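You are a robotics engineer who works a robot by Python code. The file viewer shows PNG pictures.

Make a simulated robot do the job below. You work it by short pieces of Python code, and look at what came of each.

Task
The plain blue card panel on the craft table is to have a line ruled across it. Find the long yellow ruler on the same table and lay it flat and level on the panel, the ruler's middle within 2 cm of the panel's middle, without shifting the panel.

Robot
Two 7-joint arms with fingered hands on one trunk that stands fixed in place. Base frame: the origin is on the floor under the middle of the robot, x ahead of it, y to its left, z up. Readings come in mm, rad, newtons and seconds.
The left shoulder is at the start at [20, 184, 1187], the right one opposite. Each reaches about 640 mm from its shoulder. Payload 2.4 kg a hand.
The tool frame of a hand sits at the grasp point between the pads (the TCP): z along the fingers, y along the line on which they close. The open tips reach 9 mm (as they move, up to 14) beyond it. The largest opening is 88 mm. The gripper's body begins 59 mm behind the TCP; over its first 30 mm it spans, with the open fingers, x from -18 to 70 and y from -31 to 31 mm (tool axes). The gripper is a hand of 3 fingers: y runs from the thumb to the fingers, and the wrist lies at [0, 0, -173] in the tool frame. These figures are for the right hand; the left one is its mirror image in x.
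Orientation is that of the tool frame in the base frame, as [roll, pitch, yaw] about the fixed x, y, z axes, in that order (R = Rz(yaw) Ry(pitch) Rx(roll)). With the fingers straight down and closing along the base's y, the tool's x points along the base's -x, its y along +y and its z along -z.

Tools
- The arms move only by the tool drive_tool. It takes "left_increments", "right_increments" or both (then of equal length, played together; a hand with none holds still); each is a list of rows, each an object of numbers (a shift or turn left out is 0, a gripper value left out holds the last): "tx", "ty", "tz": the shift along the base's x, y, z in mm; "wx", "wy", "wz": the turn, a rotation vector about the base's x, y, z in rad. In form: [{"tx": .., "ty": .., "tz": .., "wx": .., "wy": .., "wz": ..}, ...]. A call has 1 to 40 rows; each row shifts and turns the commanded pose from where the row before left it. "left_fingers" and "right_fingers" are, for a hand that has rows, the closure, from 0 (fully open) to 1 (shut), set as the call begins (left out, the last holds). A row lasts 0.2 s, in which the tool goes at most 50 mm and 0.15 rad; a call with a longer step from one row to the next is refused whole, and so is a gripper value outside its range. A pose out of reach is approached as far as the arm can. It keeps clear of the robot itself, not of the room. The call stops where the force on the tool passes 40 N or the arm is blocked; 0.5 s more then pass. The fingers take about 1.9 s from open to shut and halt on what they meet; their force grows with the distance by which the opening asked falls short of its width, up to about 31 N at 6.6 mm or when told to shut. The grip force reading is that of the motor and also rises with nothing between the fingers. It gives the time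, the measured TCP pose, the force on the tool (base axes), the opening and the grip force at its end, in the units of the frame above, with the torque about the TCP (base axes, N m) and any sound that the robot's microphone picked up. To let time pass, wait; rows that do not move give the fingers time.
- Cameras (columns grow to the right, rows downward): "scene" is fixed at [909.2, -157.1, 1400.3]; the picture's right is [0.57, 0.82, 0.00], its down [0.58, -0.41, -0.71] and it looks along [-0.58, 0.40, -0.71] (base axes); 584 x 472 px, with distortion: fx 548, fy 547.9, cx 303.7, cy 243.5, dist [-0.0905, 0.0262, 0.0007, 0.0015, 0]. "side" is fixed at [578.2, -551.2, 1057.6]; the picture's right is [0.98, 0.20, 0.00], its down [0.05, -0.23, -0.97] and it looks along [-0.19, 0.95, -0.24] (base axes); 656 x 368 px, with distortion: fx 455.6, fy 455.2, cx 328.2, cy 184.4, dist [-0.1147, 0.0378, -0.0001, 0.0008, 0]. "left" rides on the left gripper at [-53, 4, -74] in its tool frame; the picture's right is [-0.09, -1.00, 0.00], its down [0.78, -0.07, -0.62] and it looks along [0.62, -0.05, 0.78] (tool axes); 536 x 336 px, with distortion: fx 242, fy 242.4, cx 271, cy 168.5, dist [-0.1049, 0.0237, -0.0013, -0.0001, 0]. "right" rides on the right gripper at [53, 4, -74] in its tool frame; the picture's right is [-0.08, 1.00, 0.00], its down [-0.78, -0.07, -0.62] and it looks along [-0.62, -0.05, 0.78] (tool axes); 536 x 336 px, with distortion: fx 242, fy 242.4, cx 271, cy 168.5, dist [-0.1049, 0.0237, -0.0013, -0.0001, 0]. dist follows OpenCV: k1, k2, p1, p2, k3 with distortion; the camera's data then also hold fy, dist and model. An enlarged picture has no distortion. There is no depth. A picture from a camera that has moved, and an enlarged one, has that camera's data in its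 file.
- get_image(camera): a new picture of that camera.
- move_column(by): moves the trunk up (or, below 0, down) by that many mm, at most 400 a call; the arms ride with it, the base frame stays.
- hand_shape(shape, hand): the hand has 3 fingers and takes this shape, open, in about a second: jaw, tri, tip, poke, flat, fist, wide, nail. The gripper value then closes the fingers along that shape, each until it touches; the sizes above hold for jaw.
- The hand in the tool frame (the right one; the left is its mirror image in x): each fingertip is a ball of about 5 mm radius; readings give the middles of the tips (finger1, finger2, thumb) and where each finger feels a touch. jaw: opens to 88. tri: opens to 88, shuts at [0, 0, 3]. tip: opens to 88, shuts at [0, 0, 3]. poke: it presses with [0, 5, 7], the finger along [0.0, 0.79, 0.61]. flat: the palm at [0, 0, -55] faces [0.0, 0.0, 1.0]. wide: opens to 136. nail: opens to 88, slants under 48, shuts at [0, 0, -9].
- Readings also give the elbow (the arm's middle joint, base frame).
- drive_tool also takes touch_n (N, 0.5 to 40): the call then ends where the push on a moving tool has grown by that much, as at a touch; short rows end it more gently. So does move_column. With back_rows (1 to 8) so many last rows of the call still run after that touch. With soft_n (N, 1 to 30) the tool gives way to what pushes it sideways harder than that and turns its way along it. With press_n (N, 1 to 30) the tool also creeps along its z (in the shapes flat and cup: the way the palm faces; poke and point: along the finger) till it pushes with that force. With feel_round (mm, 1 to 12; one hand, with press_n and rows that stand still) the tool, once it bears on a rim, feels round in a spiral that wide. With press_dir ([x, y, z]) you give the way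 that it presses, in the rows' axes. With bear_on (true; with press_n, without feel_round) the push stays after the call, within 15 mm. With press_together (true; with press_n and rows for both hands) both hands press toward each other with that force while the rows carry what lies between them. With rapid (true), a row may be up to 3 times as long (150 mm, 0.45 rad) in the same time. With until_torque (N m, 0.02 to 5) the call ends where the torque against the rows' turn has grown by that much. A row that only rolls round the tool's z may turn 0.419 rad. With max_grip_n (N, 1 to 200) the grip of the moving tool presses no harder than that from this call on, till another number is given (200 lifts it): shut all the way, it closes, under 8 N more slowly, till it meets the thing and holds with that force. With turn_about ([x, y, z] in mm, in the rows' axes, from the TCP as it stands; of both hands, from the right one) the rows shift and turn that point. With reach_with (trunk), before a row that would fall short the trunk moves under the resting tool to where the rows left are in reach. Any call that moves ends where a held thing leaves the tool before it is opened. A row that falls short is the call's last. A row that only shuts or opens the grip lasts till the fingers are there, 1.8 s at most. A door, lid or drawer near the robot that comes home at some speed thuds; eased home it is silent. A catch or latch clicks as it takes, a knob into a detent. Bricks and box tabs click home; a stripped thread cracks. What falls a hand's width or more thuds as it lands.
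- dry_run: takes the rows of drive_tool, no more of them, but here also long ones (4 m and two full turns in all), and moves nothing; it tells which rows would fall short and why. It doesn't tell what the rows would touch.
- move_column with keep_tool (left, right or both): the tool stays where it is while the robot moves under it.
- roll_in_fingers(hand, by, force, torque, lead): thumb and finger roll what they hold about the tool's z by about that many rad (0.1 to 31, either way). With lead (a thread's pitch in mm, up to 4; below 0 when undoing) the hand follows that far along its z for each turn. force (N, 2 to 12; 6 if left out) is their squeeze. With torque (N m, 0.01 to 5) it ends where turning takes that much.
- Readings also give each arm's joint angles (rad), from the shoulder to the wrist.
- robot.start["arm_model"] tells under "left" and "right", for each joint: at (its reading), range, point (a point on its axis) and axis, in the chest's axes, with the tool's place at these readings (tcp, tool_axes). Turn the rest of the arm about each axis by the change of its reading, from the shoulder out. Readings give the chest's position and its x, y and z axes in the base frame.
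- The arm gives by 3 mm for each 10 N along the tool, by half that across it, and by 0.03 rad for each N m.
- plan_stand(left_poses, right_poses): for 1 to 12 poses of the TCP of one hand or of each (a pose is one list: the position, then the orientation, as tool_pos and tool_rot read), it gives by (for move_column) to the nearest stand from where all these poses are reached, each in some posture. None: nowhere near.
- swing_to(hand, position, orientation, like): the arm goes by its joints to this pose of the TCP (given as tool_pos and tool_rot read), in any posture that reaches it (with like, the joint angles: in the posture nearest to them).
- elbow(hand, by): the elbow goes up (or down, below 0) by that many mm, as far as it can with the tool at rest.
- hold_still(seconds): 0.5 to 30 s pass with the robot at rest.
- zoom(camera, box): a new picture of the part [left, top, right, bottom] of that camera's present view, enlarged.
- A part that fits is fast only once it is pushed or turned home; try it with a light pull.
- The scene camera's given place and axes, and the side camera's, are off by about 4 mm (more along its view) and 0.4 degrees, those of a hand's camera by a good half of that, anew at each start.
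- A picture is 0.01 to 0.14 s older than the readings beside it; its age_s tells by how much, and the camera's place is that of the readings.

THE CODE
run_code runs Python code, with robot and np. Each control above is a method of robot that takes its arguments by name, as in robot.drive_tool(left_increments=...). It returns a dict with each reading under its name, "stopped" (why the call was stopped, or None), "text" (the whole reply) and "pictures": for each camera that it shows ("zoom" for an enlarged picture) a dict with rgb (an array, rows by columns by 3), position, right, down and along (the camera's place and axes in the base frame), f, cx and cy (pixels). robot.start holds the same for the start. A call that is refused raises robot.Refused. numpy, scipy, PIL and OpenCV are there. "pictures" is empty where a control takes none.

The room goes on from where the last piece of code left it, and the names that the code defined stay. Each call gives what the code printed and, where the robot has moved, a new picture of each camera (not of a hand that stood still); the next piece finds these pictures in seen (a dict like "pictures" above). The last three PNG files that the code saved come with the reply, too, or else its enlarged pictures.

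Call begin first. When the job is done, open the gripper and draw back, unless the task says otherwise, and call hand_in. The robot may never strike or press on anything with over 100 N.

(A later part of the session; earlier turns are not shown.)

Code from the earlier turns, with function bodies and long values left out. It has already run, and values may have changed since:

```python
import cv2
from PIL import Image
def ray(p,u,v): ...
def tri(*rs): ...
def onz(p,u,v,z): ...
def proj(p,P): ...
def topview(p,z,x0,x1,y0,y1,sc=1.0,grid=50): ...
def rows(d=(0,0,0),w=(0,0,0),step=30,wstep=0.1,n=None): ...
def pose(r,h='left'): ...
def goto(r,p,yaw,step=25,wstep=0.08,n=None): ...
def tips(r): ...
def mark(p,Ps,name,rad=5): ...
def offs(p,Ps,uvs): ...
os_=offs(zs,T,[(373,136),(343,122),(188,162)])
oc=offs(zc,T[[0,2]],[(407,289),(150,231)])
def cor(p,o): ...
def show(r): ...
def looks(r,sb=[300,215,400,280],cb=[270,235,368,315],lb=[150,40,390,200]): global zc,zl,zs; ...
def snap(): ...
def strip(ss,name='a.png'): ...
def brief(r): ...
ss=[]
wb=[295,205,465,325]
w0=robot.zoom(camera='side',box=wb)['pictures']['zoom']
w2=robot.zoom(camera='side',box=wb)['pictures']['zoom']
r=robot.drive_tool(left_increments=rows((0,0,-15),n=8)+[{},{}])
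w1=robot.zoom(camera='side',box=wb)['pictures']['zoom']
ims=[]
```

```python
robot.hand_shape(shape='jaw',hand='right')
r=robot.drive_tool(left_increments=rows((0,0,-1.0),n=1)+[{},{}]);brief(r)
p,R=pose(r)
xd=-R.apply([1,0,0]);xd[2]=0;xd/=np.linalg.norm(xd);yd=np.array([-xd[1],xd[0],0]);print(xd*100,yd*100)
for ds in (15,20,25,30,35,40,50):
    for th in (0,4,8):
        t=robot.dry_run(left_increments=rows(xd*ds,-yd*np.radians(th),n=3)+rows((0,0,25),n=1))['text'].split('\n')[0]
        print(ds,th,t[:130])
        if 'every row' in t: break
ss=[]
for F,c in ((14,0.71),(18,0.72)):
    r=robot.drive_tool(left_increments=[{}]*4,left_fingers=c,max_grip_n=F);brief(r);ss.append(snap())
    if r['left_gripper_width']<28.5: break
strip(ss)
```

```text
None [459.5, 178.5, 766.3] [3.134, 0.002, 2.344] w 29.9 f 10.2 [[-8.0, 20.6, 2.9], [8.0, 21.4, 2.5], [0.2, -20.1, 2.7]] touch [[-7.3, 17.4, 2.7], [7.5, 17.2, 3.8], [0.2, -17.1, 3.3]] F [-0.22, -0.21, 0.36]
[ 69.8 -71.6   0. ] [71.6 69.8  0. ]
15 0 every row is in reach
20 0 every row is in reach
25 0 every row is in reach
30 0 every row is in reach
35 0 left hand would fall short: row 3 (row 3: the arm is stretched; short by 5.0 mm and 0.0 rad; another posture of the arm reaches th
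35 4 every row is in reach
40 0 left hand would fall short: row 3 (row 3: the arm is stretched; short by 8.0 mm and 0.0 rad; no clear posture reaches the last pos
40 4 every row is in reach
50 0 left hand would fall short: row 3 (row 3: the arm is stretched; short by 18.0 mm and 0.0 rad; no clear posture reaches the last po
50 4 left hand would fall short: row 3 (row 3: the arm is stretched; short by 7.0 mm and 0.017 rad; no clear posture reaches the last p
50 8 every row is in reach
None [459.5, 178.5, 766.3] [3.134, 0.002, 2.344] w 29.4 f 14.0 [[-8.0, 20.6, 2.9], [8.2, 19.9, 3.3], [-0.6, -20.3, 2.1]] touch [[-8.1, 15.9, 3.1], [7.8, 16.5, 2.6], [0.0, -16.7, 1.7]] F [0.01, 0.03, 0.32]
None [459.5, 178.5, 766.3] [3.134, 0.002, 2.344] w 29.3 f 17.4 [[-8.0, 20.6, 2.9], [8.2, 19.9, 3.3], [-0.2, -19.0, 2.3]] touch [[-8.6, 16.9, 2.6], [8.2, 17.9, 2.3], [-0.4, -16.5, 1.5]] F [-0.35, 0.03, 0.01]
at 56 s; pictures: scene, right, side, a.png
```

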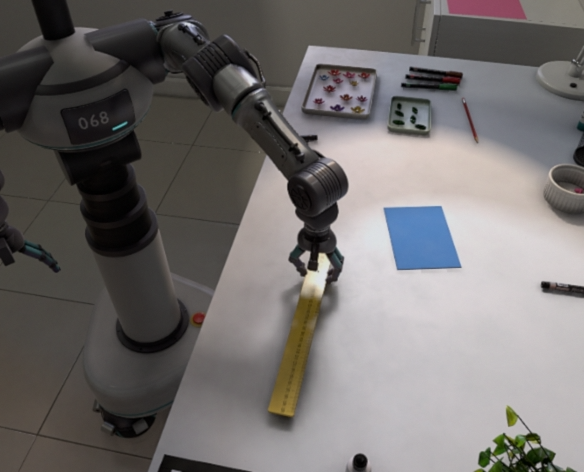

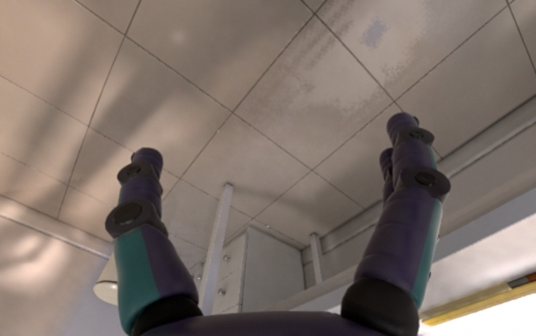

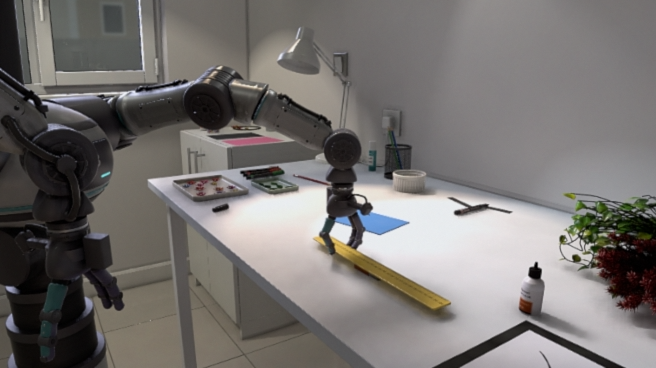

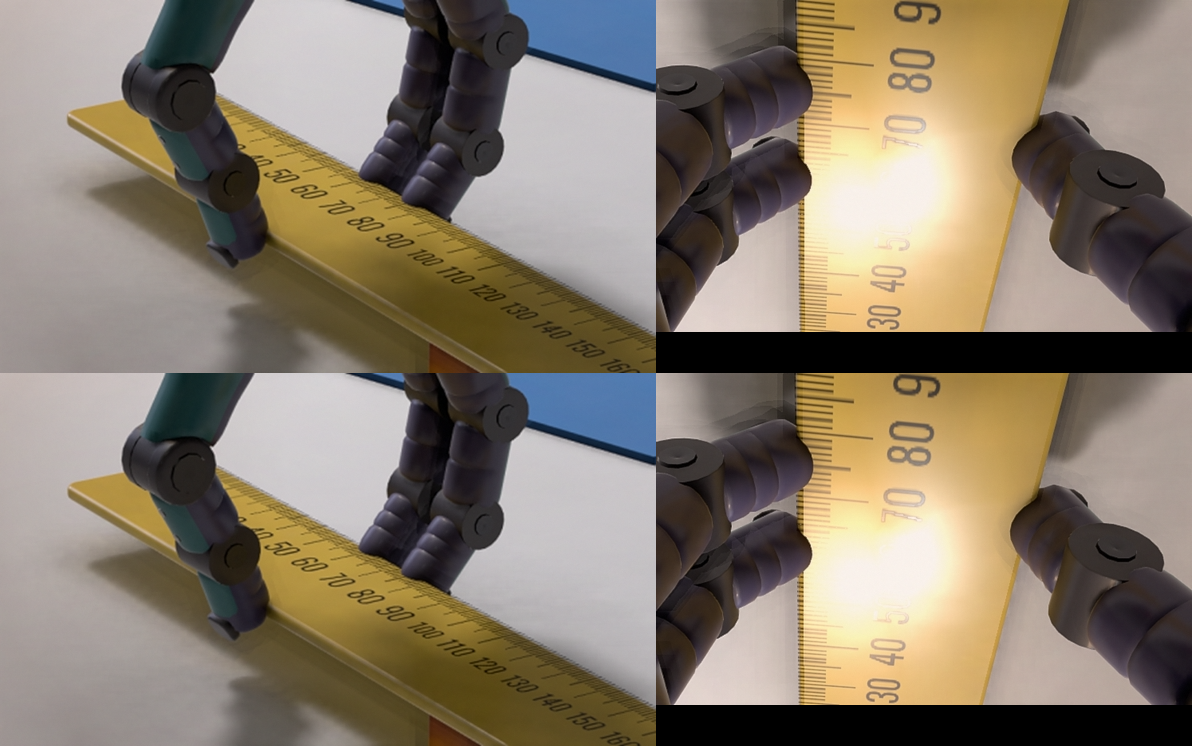

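```python
r=robot.drive_tool(left_increments=rows((0,0,10),n=8)+[{},{}]);brief(r)
w1=robot.zoom(camera='side',box=wb)['pictures']['zoom']
r=robot.hold_still(seconds=3);brief(r)
w2=robot.zoom(camera='side',box=wb)['pictures']['zoom']
Image.fromarray(np.vstack([w['rgb'] for w in (w1,w2)])).save('b.png');strip([snap()])
```

```text
None [460.0, 177.5, 776.9] [3.134, 0.0, 2.344] w 29.3 f 18.2 [[-8.0, 20.6, 2.9], [8.2, 19.9, 3.3], [-0.2, -19.0, 2.3]] touch [[-8.5, 17.0, 2.6], [8.6, 17.9, 2.9], [-0.4, -17.3, 2.5]] F [0.26, 0.21, 0.17]
None [460.0, 177.6, 776.8] [3.134, 0.0, 2.344] w 29.3 f 18.0 [[-8.0, 20.6, 2.9], [8.2, 19.9, 3.3], [-0.2, -19.0, 2.3]] touch [[-8.3, 17.1, 2.8], [8.0, 17.9, 2.8], [-0.3, -16.7, 1.0]] F [-0.01, 0.18, -0.08]
at 61 s; pictures: scene, left, side, b.png, a.png
```

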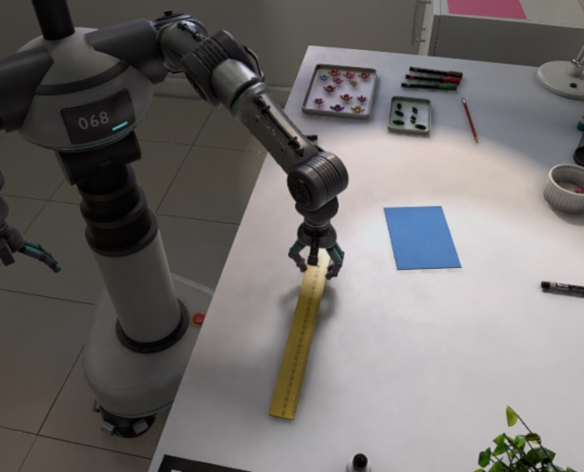

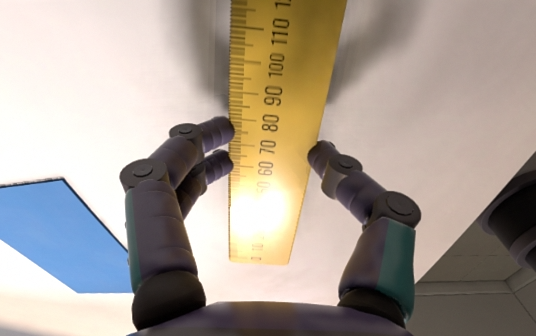

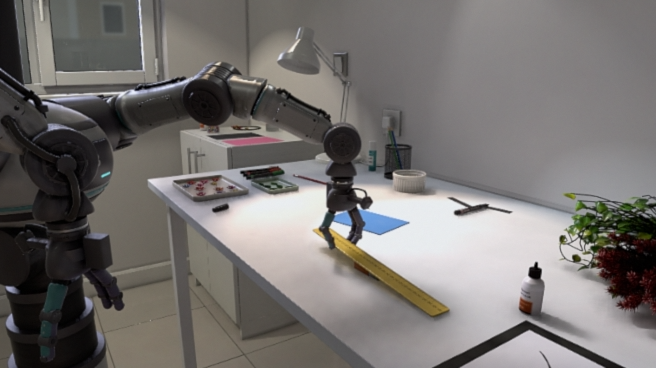

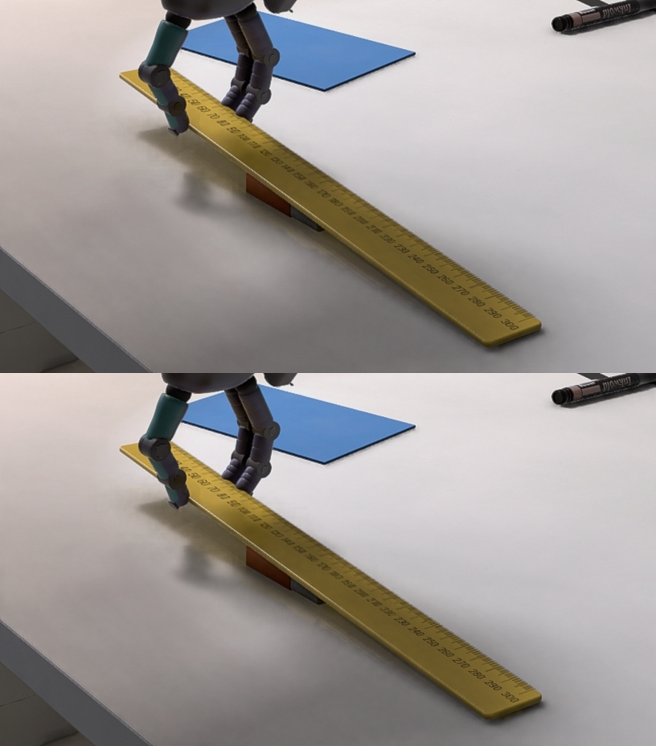

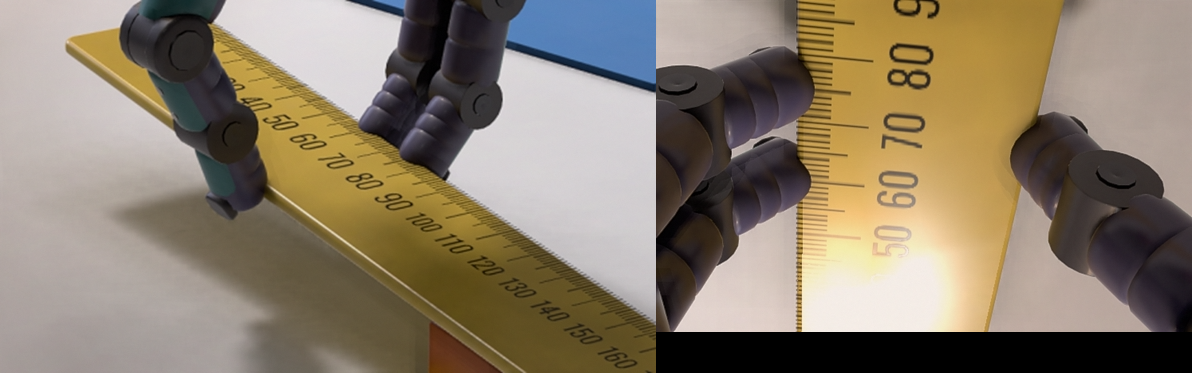

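```python
ims=[];ss=[]
eb=[400,285,470,325]
ims.append(robot.zoom(camera='side',box=eb)['pictures']['zoom']['rgb'])
for k in range(2):
    r=robot.drive_tool(left_increments=rows((0,0,0),-yd*np.radians(2),n=1));brief(r)
    ims.append(robot.zoom(camera='side',box=eb)['pictures']['zoom']['rgb']);ss.append(snap())
r=robot.hold_still(seconds=2);brief(r)
ims.append(robot.zoom(camera='side',box=eb)['pictures']['zoom']['rgb']);ss.append(snap())
Image.fromarray(np.vstack([np.hstack(ims[:2]),np.hstack(ims[2:])])).save('b.png');strip(ss)
```

```text
None [460.5, 177.2, 776.6] [3.136, 0.031, 2.334] w 29.3 f 18.4 [[-8.0, 20.6, 2.9], [8.2, 19.9, 3.3], [-0.2, -19.0, 2.3]] touch [[-8.6, 17.0, 2.6], [8.2, 17.7, 3.4], [-0.3, -16.9, 2.9]] F None
None [459.9, 178.3, 775.7] [3.139, 0.069, 2.341] w 29.3 f 17.8 [[-8.0, 20.6, 2.9], [8.2, 19.9, 3.3], [-0.2, -19.0, 2.3]] touch [[-7.4, 16.7, 3.3], [8.3, 17.6, 3.5], [-0.6, -17.2, 2.1]] F None
None [459.8, 178.2, 775.8] [3.137, 0.071, 2.339] w 23.6 f 0.1 [[-8.9, 16.6, 4.3], [7.0, 17.4, 3.2], [0.2, -17.9, 2.9]] touch None F [0.02, -0.04, -0.04]
at 64 s; pictures: scene, left, side, b.png, a.png
```

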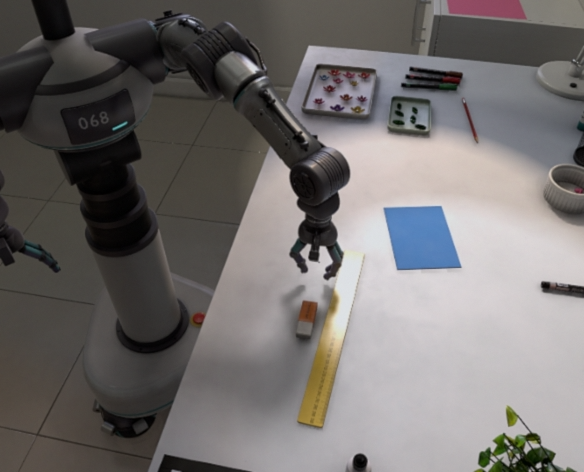

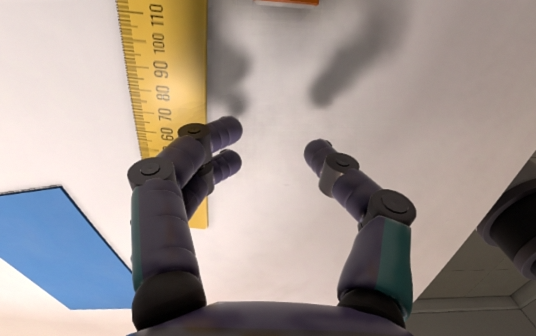

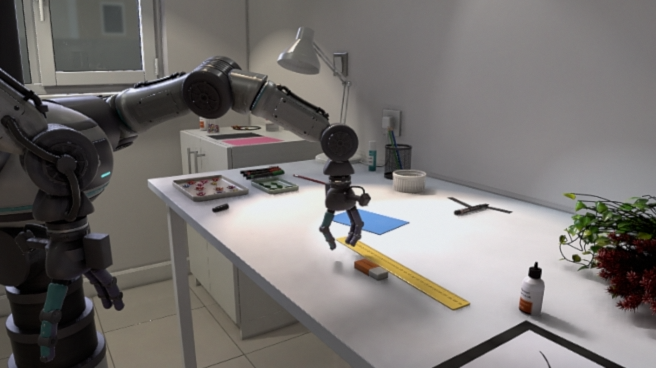

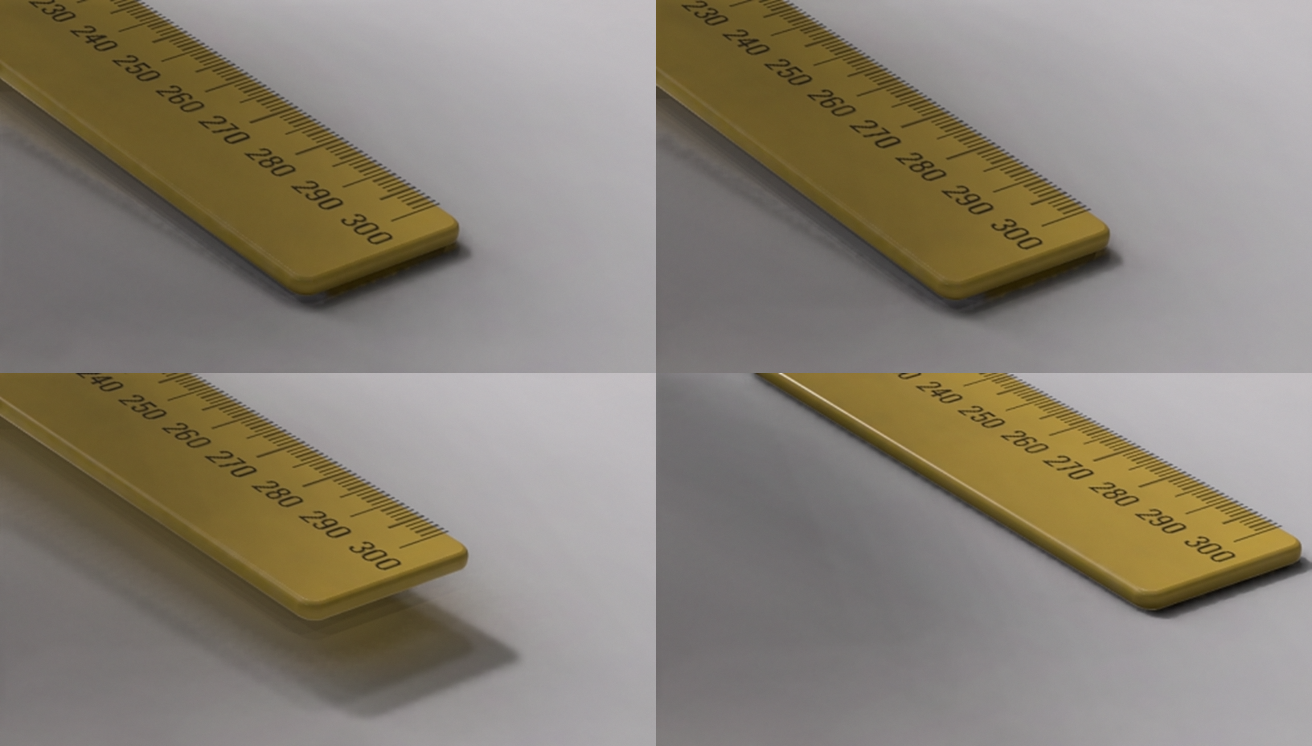

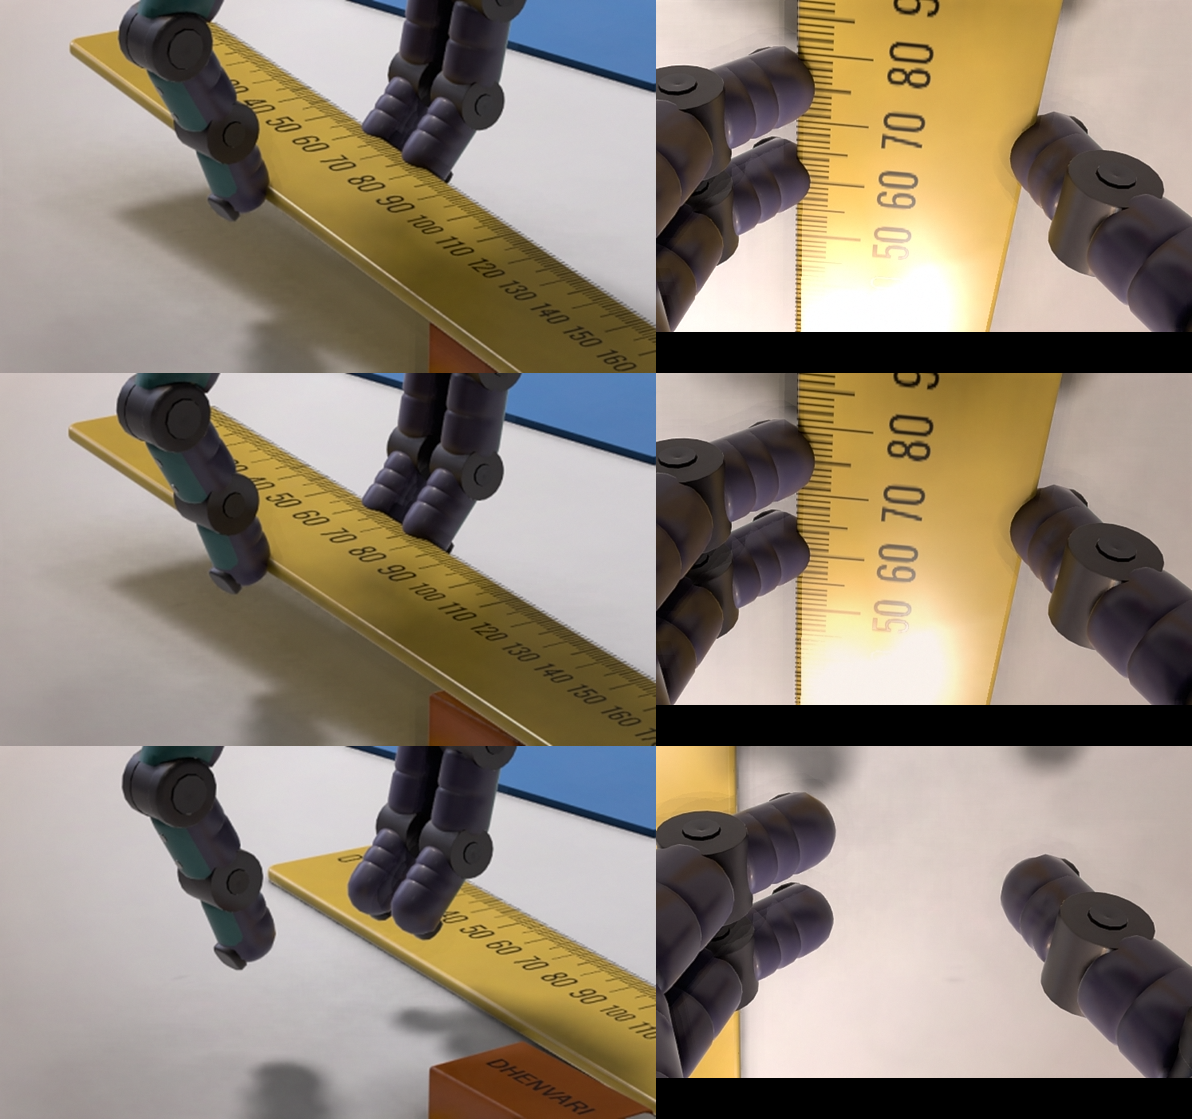

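```python
r=robot.drive_tool(left_increments=goto(r,[460,205,815],0.75*np.pi,step=10)+[{}]);brief(r)
robot.hand_shape(shape='nail',hand='left')
for c in (0.40,0.46,0.5,0.55,0.6,0.65,0.7,0.52):
    r=robot.drive_tool(left_increments=[{}]*(6 if c==0.4 else 3),left_fingers=c);print(c,r['left_gripper_width'],r['left_fingertips'])
zs=cor(robot.zoom(camera='side',box=[315,205,485,325])['pictures']['zoom'],os_)
zc=cor(robot.zoom(camera='scene',box=[255,235,405,440])['pictures']['zoom'],oc)
zp=cor(robot.zoom(camera='scene',box=[360,180,480,290])['pictures']['zoom'],oc)
```

```text
stopped in row 2 (left hand): the held thing left the tool; the commanded pose is now the measured one [460.0, 178.1, 775.5] [3.137, 0.071, 2.339] w 23.7 f 0.1 [[-8.9, 16.6, 4.3], [7.0, 17.4, 3.2], [0.2, -17.9, 2.9]] touch None F None
0.4 52.3 [[-7.8, 30.3, -6.3], [7.5, 31.3, -6.2], [-0.6, -31.3, -6.6]]
0.46 42.7 [[-8.0, 27.3, -7.4], [8.0, 27.8, -8.8], [0.0, -29.6, -9.2]]
0.5 43.9 [[-8.0, 26.2, -9.1], [8.0, 27.8, -8.8], [-0.1, -28.6, -8.8]]
0.55 39.7 [[-8.3, 25.0, -8.0], [7.8, 25.4, -8.5], [0.5, -26.6, -8.9]]
0.6 33.7 [[-7.2, 22.5, -9.0], [8.4, 21.5, -7.4], [0.7, -23.1, -9.2]]
0.65 31.0 [[-8.2, 21.1, -9.3], [8.2, 21.2, -8.4], [-0.2, -20.8, -9.5]]
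0.7 23.5 [[-7.6, 18.6, -8.6], [7.8, 18.5, -8.0], [-0.1, -17.7, -9.7]]
0.52 41.9 [[-7.5, 25.9, -8.6], [8.0, 25.6, -8.5], [-0.3, -26.4, -8.9]]
at 76 s; pictures: scene, left, side, 163_zoom.png, 164_zoom.png, 165_zoom.png
```

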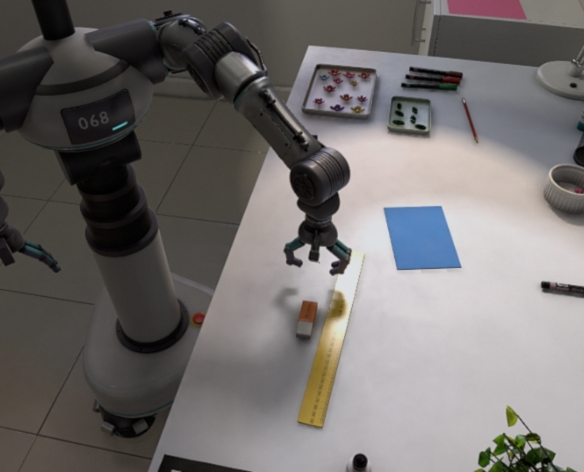

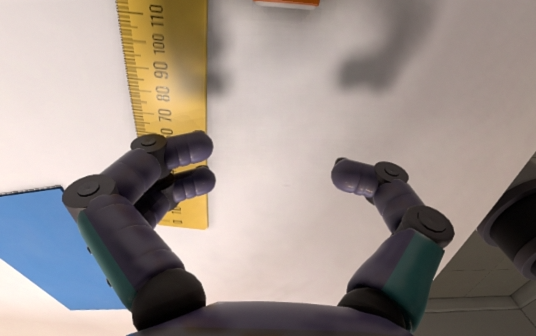

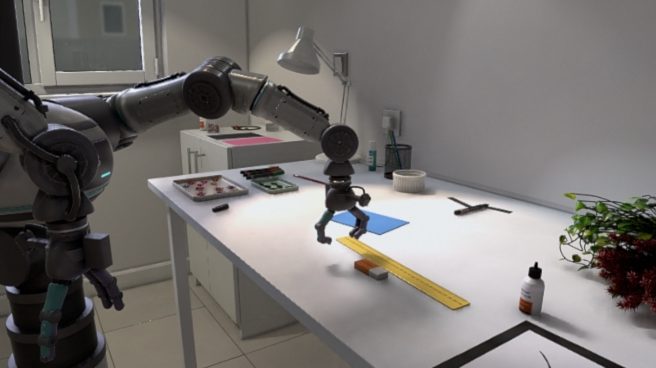

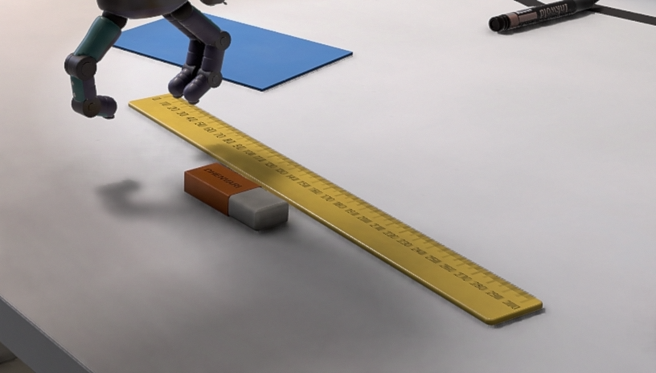

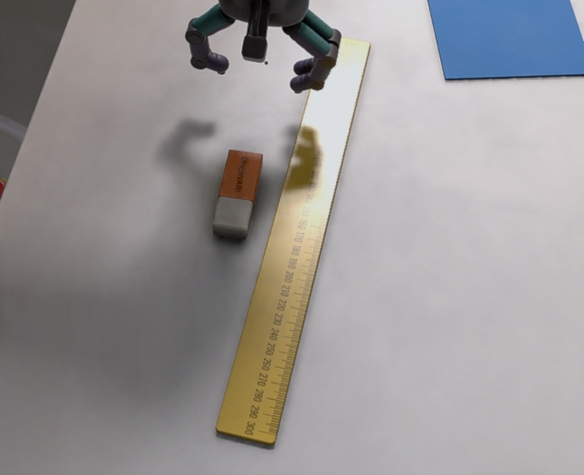

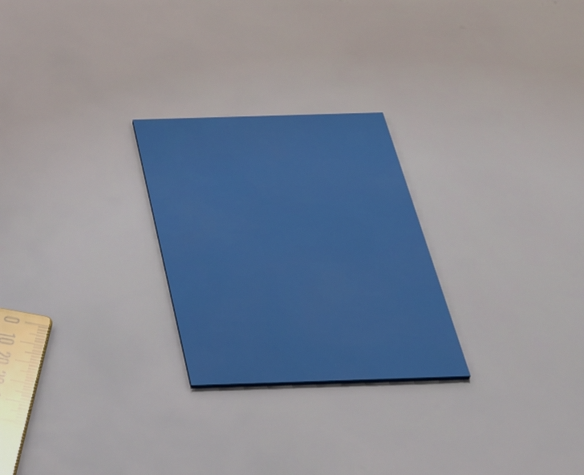

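```python
RP=[]
for (sp,ap) in [((170,94),(370,42)),((490,321),(216,431)),((544,304),(275,443))]:
    t=tri(ray(zs,*sp),ray(zc,*ap));print(t);RP.append(t[0])
print(onz(zs,128,102,750.5))
print('eraser',[tri(ray(zs,*sp),ray(zc,*ap)) for sp,ap in [((184,171),(229,150)),((216,162),(263,153)),((258,210),(213,226)),((289,202),(247,230))]])
L=seen['left'];print([onz(L,*uv,750.5) for uv in [(207,228),(207,2),(116,2)]])
r=robot.drive_tool(left_increments=goto(r,[460,205,795],0.75*np.pi,step=8)+[{}]);brief(r)
```

```text
(array([457.5, 277.3, 749.6]), [0.4, 0.4])
(array([639.2,  18.9, 750.9]), [0.2, 0.2])
(array([663.8,  41.2, 750.3]), [0.9, 0.9])
[434.6 254.5 750.5]
eraser [(array([487.4, 133.3, 759.9]), [0.1, 0.1]), (array([502.4, 149.9, 759.7]), [0.5, 0.5]), (array([531.1,  90.8, 760.6]), [0.1, 0.1]), (array([545.2, 106.6, 759.3]), [0.2, 0.2])]
[array([436. , 251.6, 750.5]), array([513.4, 161.7, 750.5]), array([536.7, 186.3, 750.5])]
None [459.8, 206.3, 796.7] [3.14, 0.0, 2.353] w 41.9 f 0.0 [[-7.5, 25.9, -8.6], [8.0, 25.6, -8.5], [-0.3, -26.4, -8.9]] touch None F None
at 77 s; pictures: scene, left, side
```

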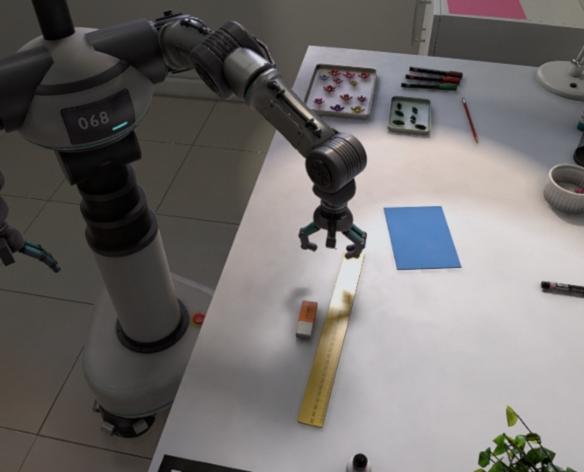

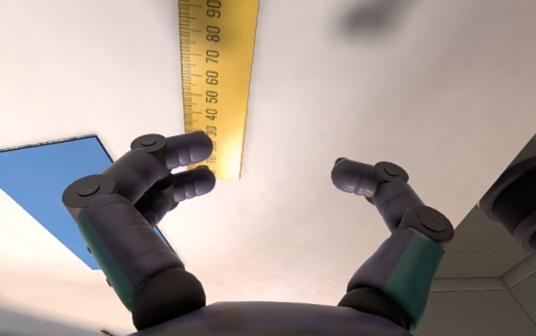

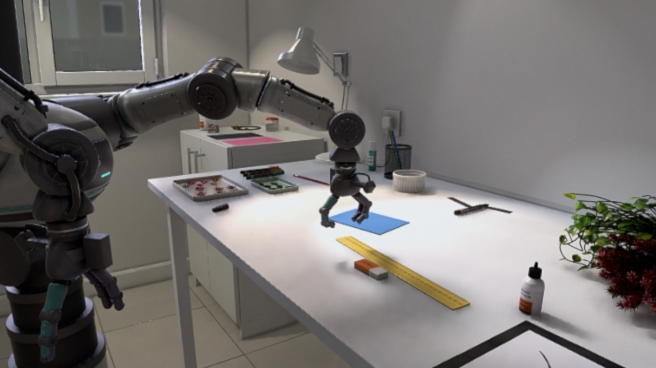

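```python
r=robot.move_column(by=-28);brief(r)
E0=np.array([446.8,264.7]);an=np.radians(-48.9);ru=np.array([np.cos(an),np.sin(an)])
g=E0+36*ru;print(g)
lr=goto(r,[*g,757],an+np.pi,step=6)
d=robot.dry_run(left_increments=lr+rows((0,0,-14)));print(d['text'])
if 'every row is in reach' in d['text']:
    r=robot.drive_tool(left_increments=lr+[{},{}],left_fingers=0.49);brief(r)
sb=[315,215,390,257];cb=[305,235,380,295];lb=[160,100,380,238]
looks(r,sb,cb,lb)
```

```text
None [459.2, 205.1, 768.3] [-3.141, 0.001, 2.357] w 41.9 f 0.0 [[-7.5, 25.9, -8.6], [8.0, 25.6, -8.5], [-0.3, -26.4, -8.9]] touch None F None
[470.5 237.6]
every row is in reach
left fingertips at the last pose, as now bent (base frame): [[496.0, 248.0, 751.0], [485.0, 260.0, 751.0], [450.0, 219.0, 751.0]]
None [471.3, 237.6, 755.3] [-3.138, -0.001, 2.29] w 42.8 f 0.0 [[-7.9, 27.2, -9.0], [8.4, 26.8, -9.4], [-0.2, -27.9, -8.9]] touch None F [-0.37, -0.47, -0.06]
at 80 s; pictures: scene, right, left, side, a.png, b.png, c.png
```

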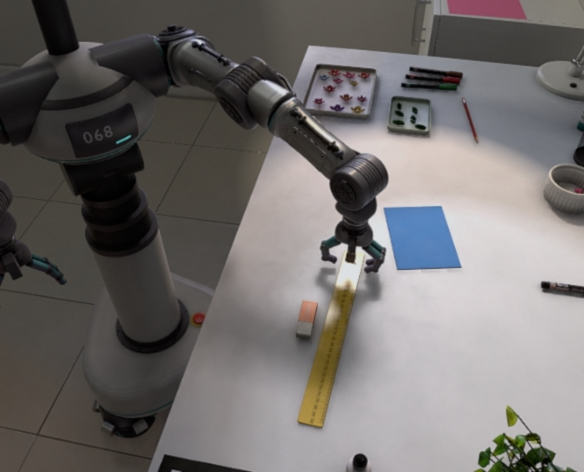

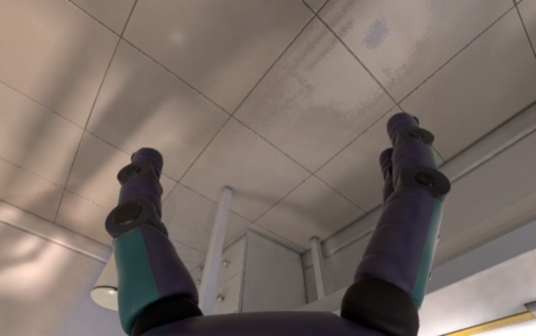

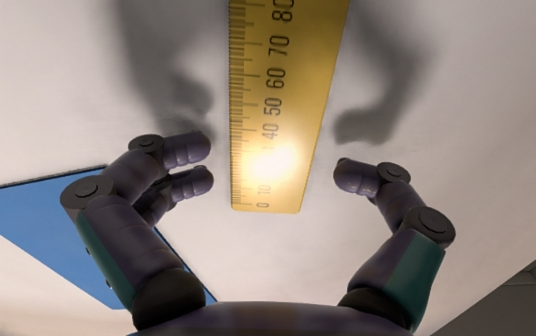

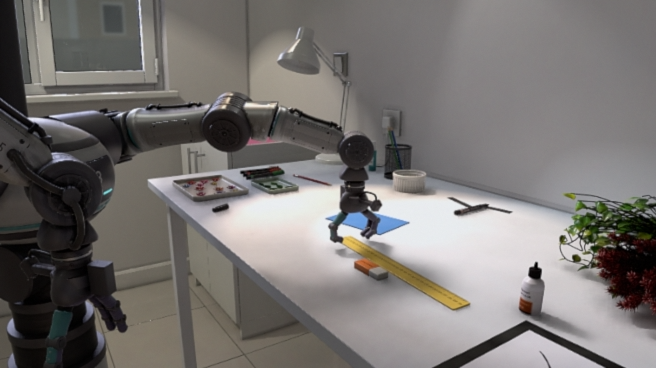

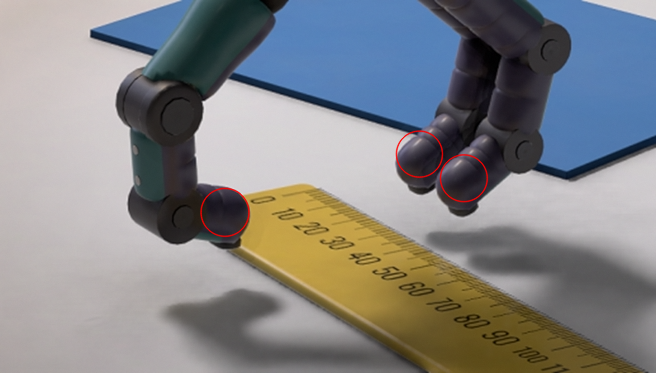

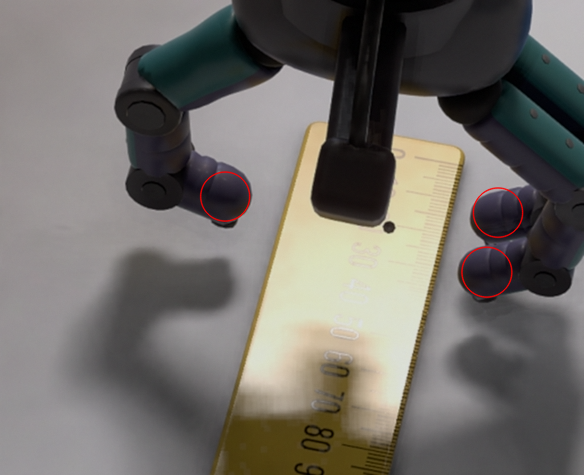

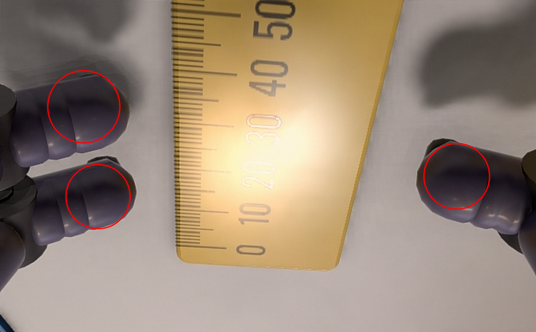

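```python
p,R=pose(r);L=seen['left']
print([R.inv().apply(onz(L,*uv,750.4)-p) for uv in [(228.5,1),(232,208),(350,1),(299,212)]])
r=robot.drive_tool(left_increments=rows((0,0,-5),n=3));brief(r)
r=robot.drive_tool(left_increments=[{}]*6,press_n=3);brief(r);print(r['text'][:300])
strip([snap()])
```

```text
[array([-48. ,  16.7,   4.8]), array([37.2, 16.4,  4.9]), array([-51.2, -17.5,   4.9]), array([ 37.3, -16.7,   5. ])]
None [470.9, 235.7, 750.5] [-3.14, 0.001, 2.29] w 42.8 f 0.0 [[-7.9, 27.2, -9.0], [8.4, 26.8, -9.4], [-0.2, -27.9, -8.9]] touch None F None
None [471.6, 236.5, 748.2] [3.141, 0.0, 2.293] w 42.6 f 0.1 [[-7.9, 27.2, -9.0], [8.4, 26.8, -9.4], [-0.2, -27.9, -8.9]] touch [[-7.9, 25.2, -3.1], [8.7, 24.8, -3.1], None] F [0.07, 0.19, 0.55]
t: 82.5
left_tool_pos: [471.6, 236.5, 748.2]
left_tool_rot: [3.141, 0.0, 2.293]
left_ft_force: [-1.1, 0.0, 2.6]
left_mean force: [0.07, 0.19, 0.55]
left_torque: [0.04, -0.05, -0.01]
left_gripper_width: 42.6
left_finger_force: 0.1
left_shape: nail
left_fingertips: [[-7.9, 27.2, -9.0], [8.4, 26.8, -9.
at 83 s; pictures: scene, left, side, a.png
```

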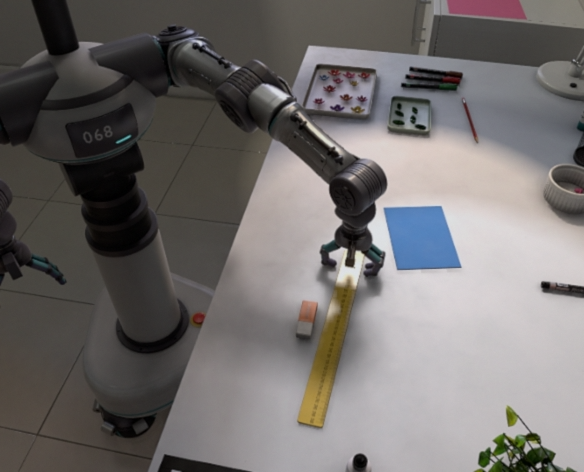

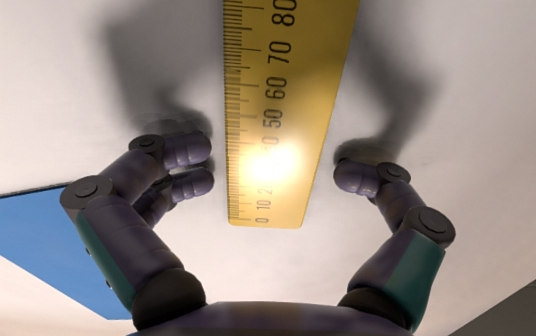

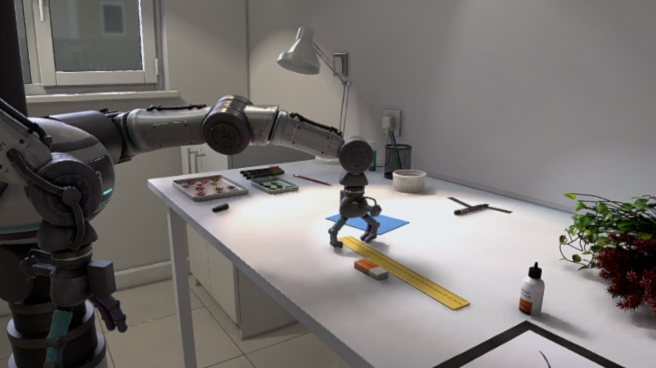

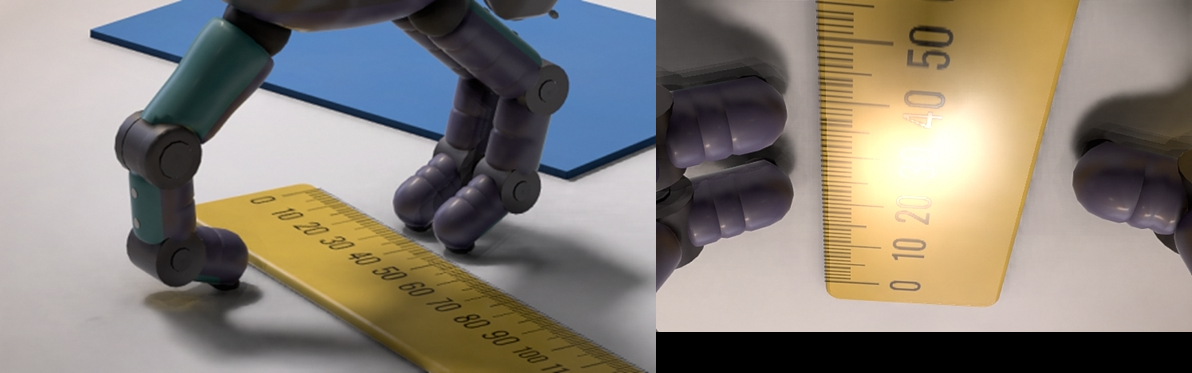

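```python
r=robot.drive_tool(left_increments=[{}]*8,left_fingers=0.78,max_grip_n=5,press_n=3);brief(r)
strip([snap()])
```

```text
None [471.8, 236.5, 748.3] [-3.138, -0.001, 2.292] w 30.4 f 4.3 [[-8.0, 18.9, -9.0], [7.9, 21.8, -8.2], [-0.5, -20.4, -9.2]] touch [[-7.7, 17.4, -6.0], [8.2, 16.8, -6.3], [0.2, -17.6, -5.7]] F [0.2, 0.43, 3.15]
at 85 s; pictures: scene, left, side, a.png
```

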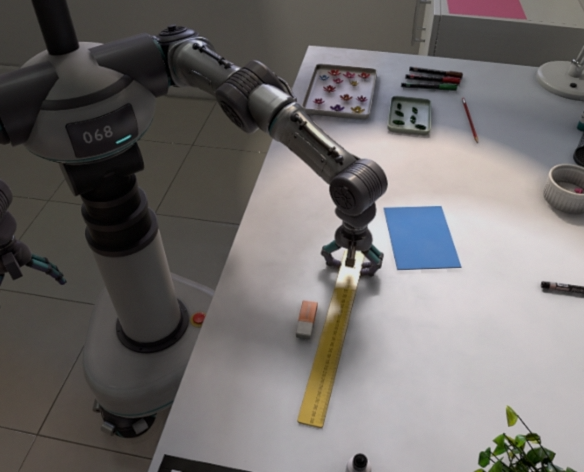

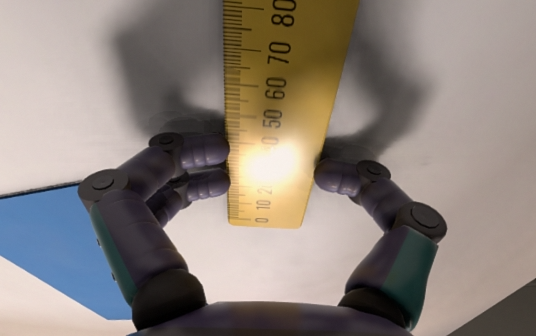

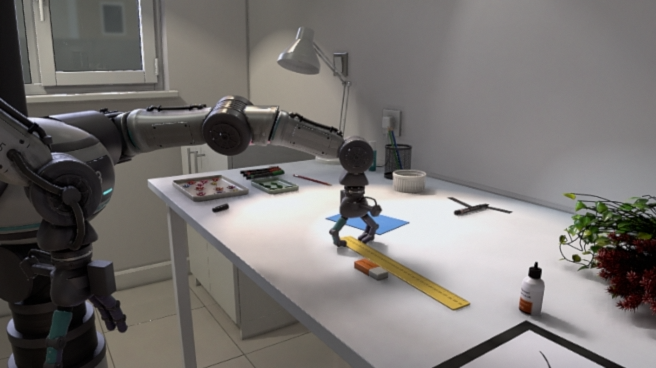

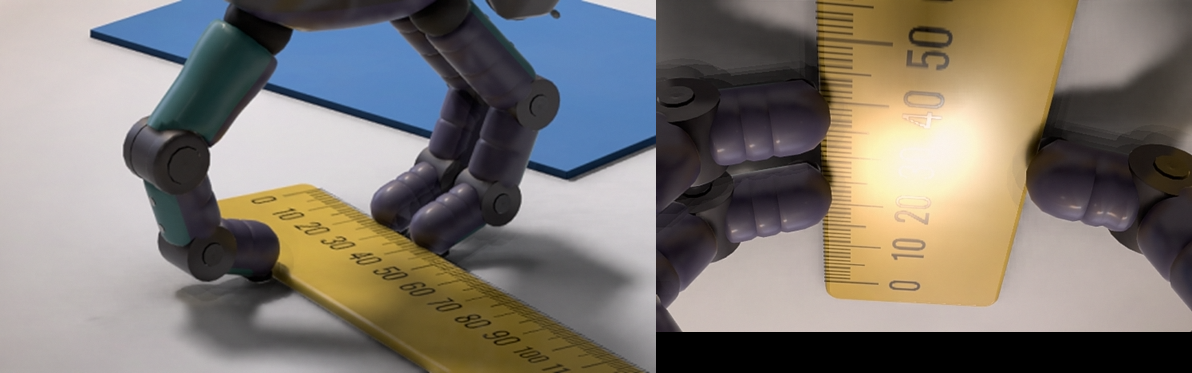

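```python
ss=[]
r=robot.drive_tool(left_increments=rows((0,0,5.5),n=2)+[{},{}]);brief(r);ss.append(snap())
r=robot.hold_still(seconds=1);brief(r);ss.append(snap())
strip(ss)
Image.fromarray(robot.zoom(camera='side',box=[315,205,485,325])['pictures']['zoom']['rgb']).save('b.png')
```

```text
None [471.7, 238.1, 750.8] [-3.14, -0.001, 2.292] w 29.2 f 5.3 [[-8.0, 18.9, -9.0], [7.7, 20.1, -9.5], [-0.2, -20.1, -9.9]] touch [[-7.5, 17.4, -3.8], [8.0, 17.2, -3.4], [-0.7, -16.4, -4.2]] F [0.04, -0.39, -0.37]
None [471.6, 238.1, 750.7] [-3.139, -0.001, 2.294] w 29.2 f 4.7 [[-8.0, 18.9, -9.0], [7.7, 20.1, -9.5], [-0.2, -20.1, -9.9]] touch [[-7.4, 17.3, -3.9], [8.7, 17.1, -4.1], [-1.4, -17.3, -3.2]] F [0.09, -0.08, -0.3]
at 87 s; pictures: scene, left, side, a.png, b.png
```

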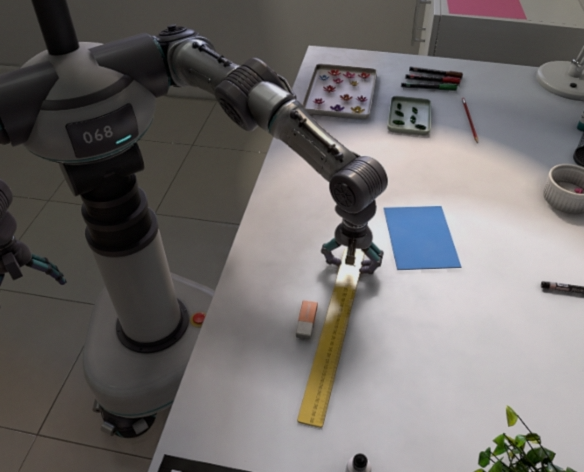

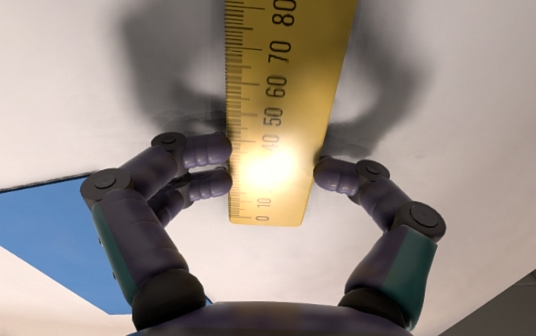

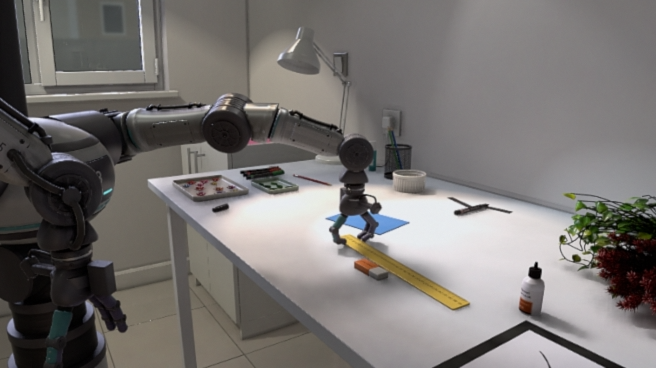

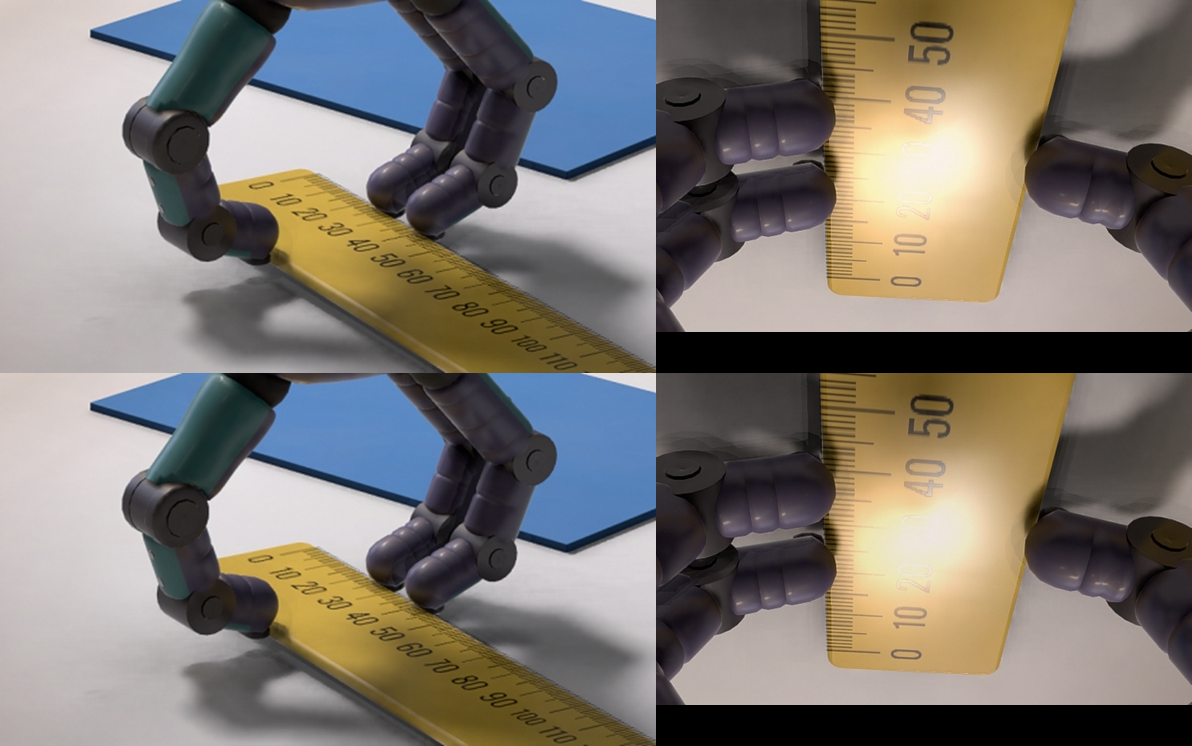

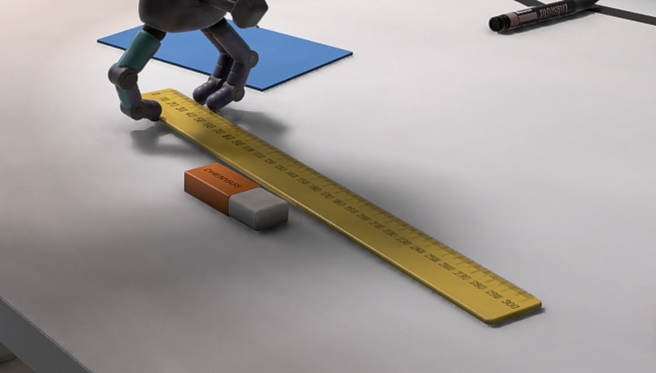

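```python
p,R=pose(r)
lr=rows((*(-30*ru),2),n=5)+rows((*(np.array([405,285])-(p[:2]-30*ru)),0),(0,0,np.radians(6.5)),n=9)+[{}]
d=robot.dry_run(left_increments=lr);print(d['text'])
r=robot.drive_tool(left_increments=lr,touch_n=4);brief(r)
zs=cor(robot.zoom(camera='side',box=[285,190,455,310])['pictures']['zoom'],os_)
zc=cor(robot.zoom(camera='scene',box=[265,195,425,400])['pictures']['zoom'],oc)
zl=robot.zoom(camera='left',box=lb)['pictures']['zoom']
```

```text
every row is in reach
left fingertips at the last pose, as now bent (base frame): [[424.0, 293.0, 763.0], [412.0, 304.0, 763.0], [391.0, 269.0, 763.0]]
None [404.3, 283.9, 754.6] [-3.138, -0.001, 2.396] w 28.9 f 5.2 [[-8.0, 18.9, -9.0], [7.7, 20.1, -9.5], [-0.2, -20.1, -9.9]] touch [[-7.3, 16.6, -4.1], [8.0, 17.2, -4.3], [-1.3, -17.2, -3.6]] F None
at 90 s; pictures: scene, left, side, 195_zoom.png, 196_zoom.png, 197_zoom.png
```

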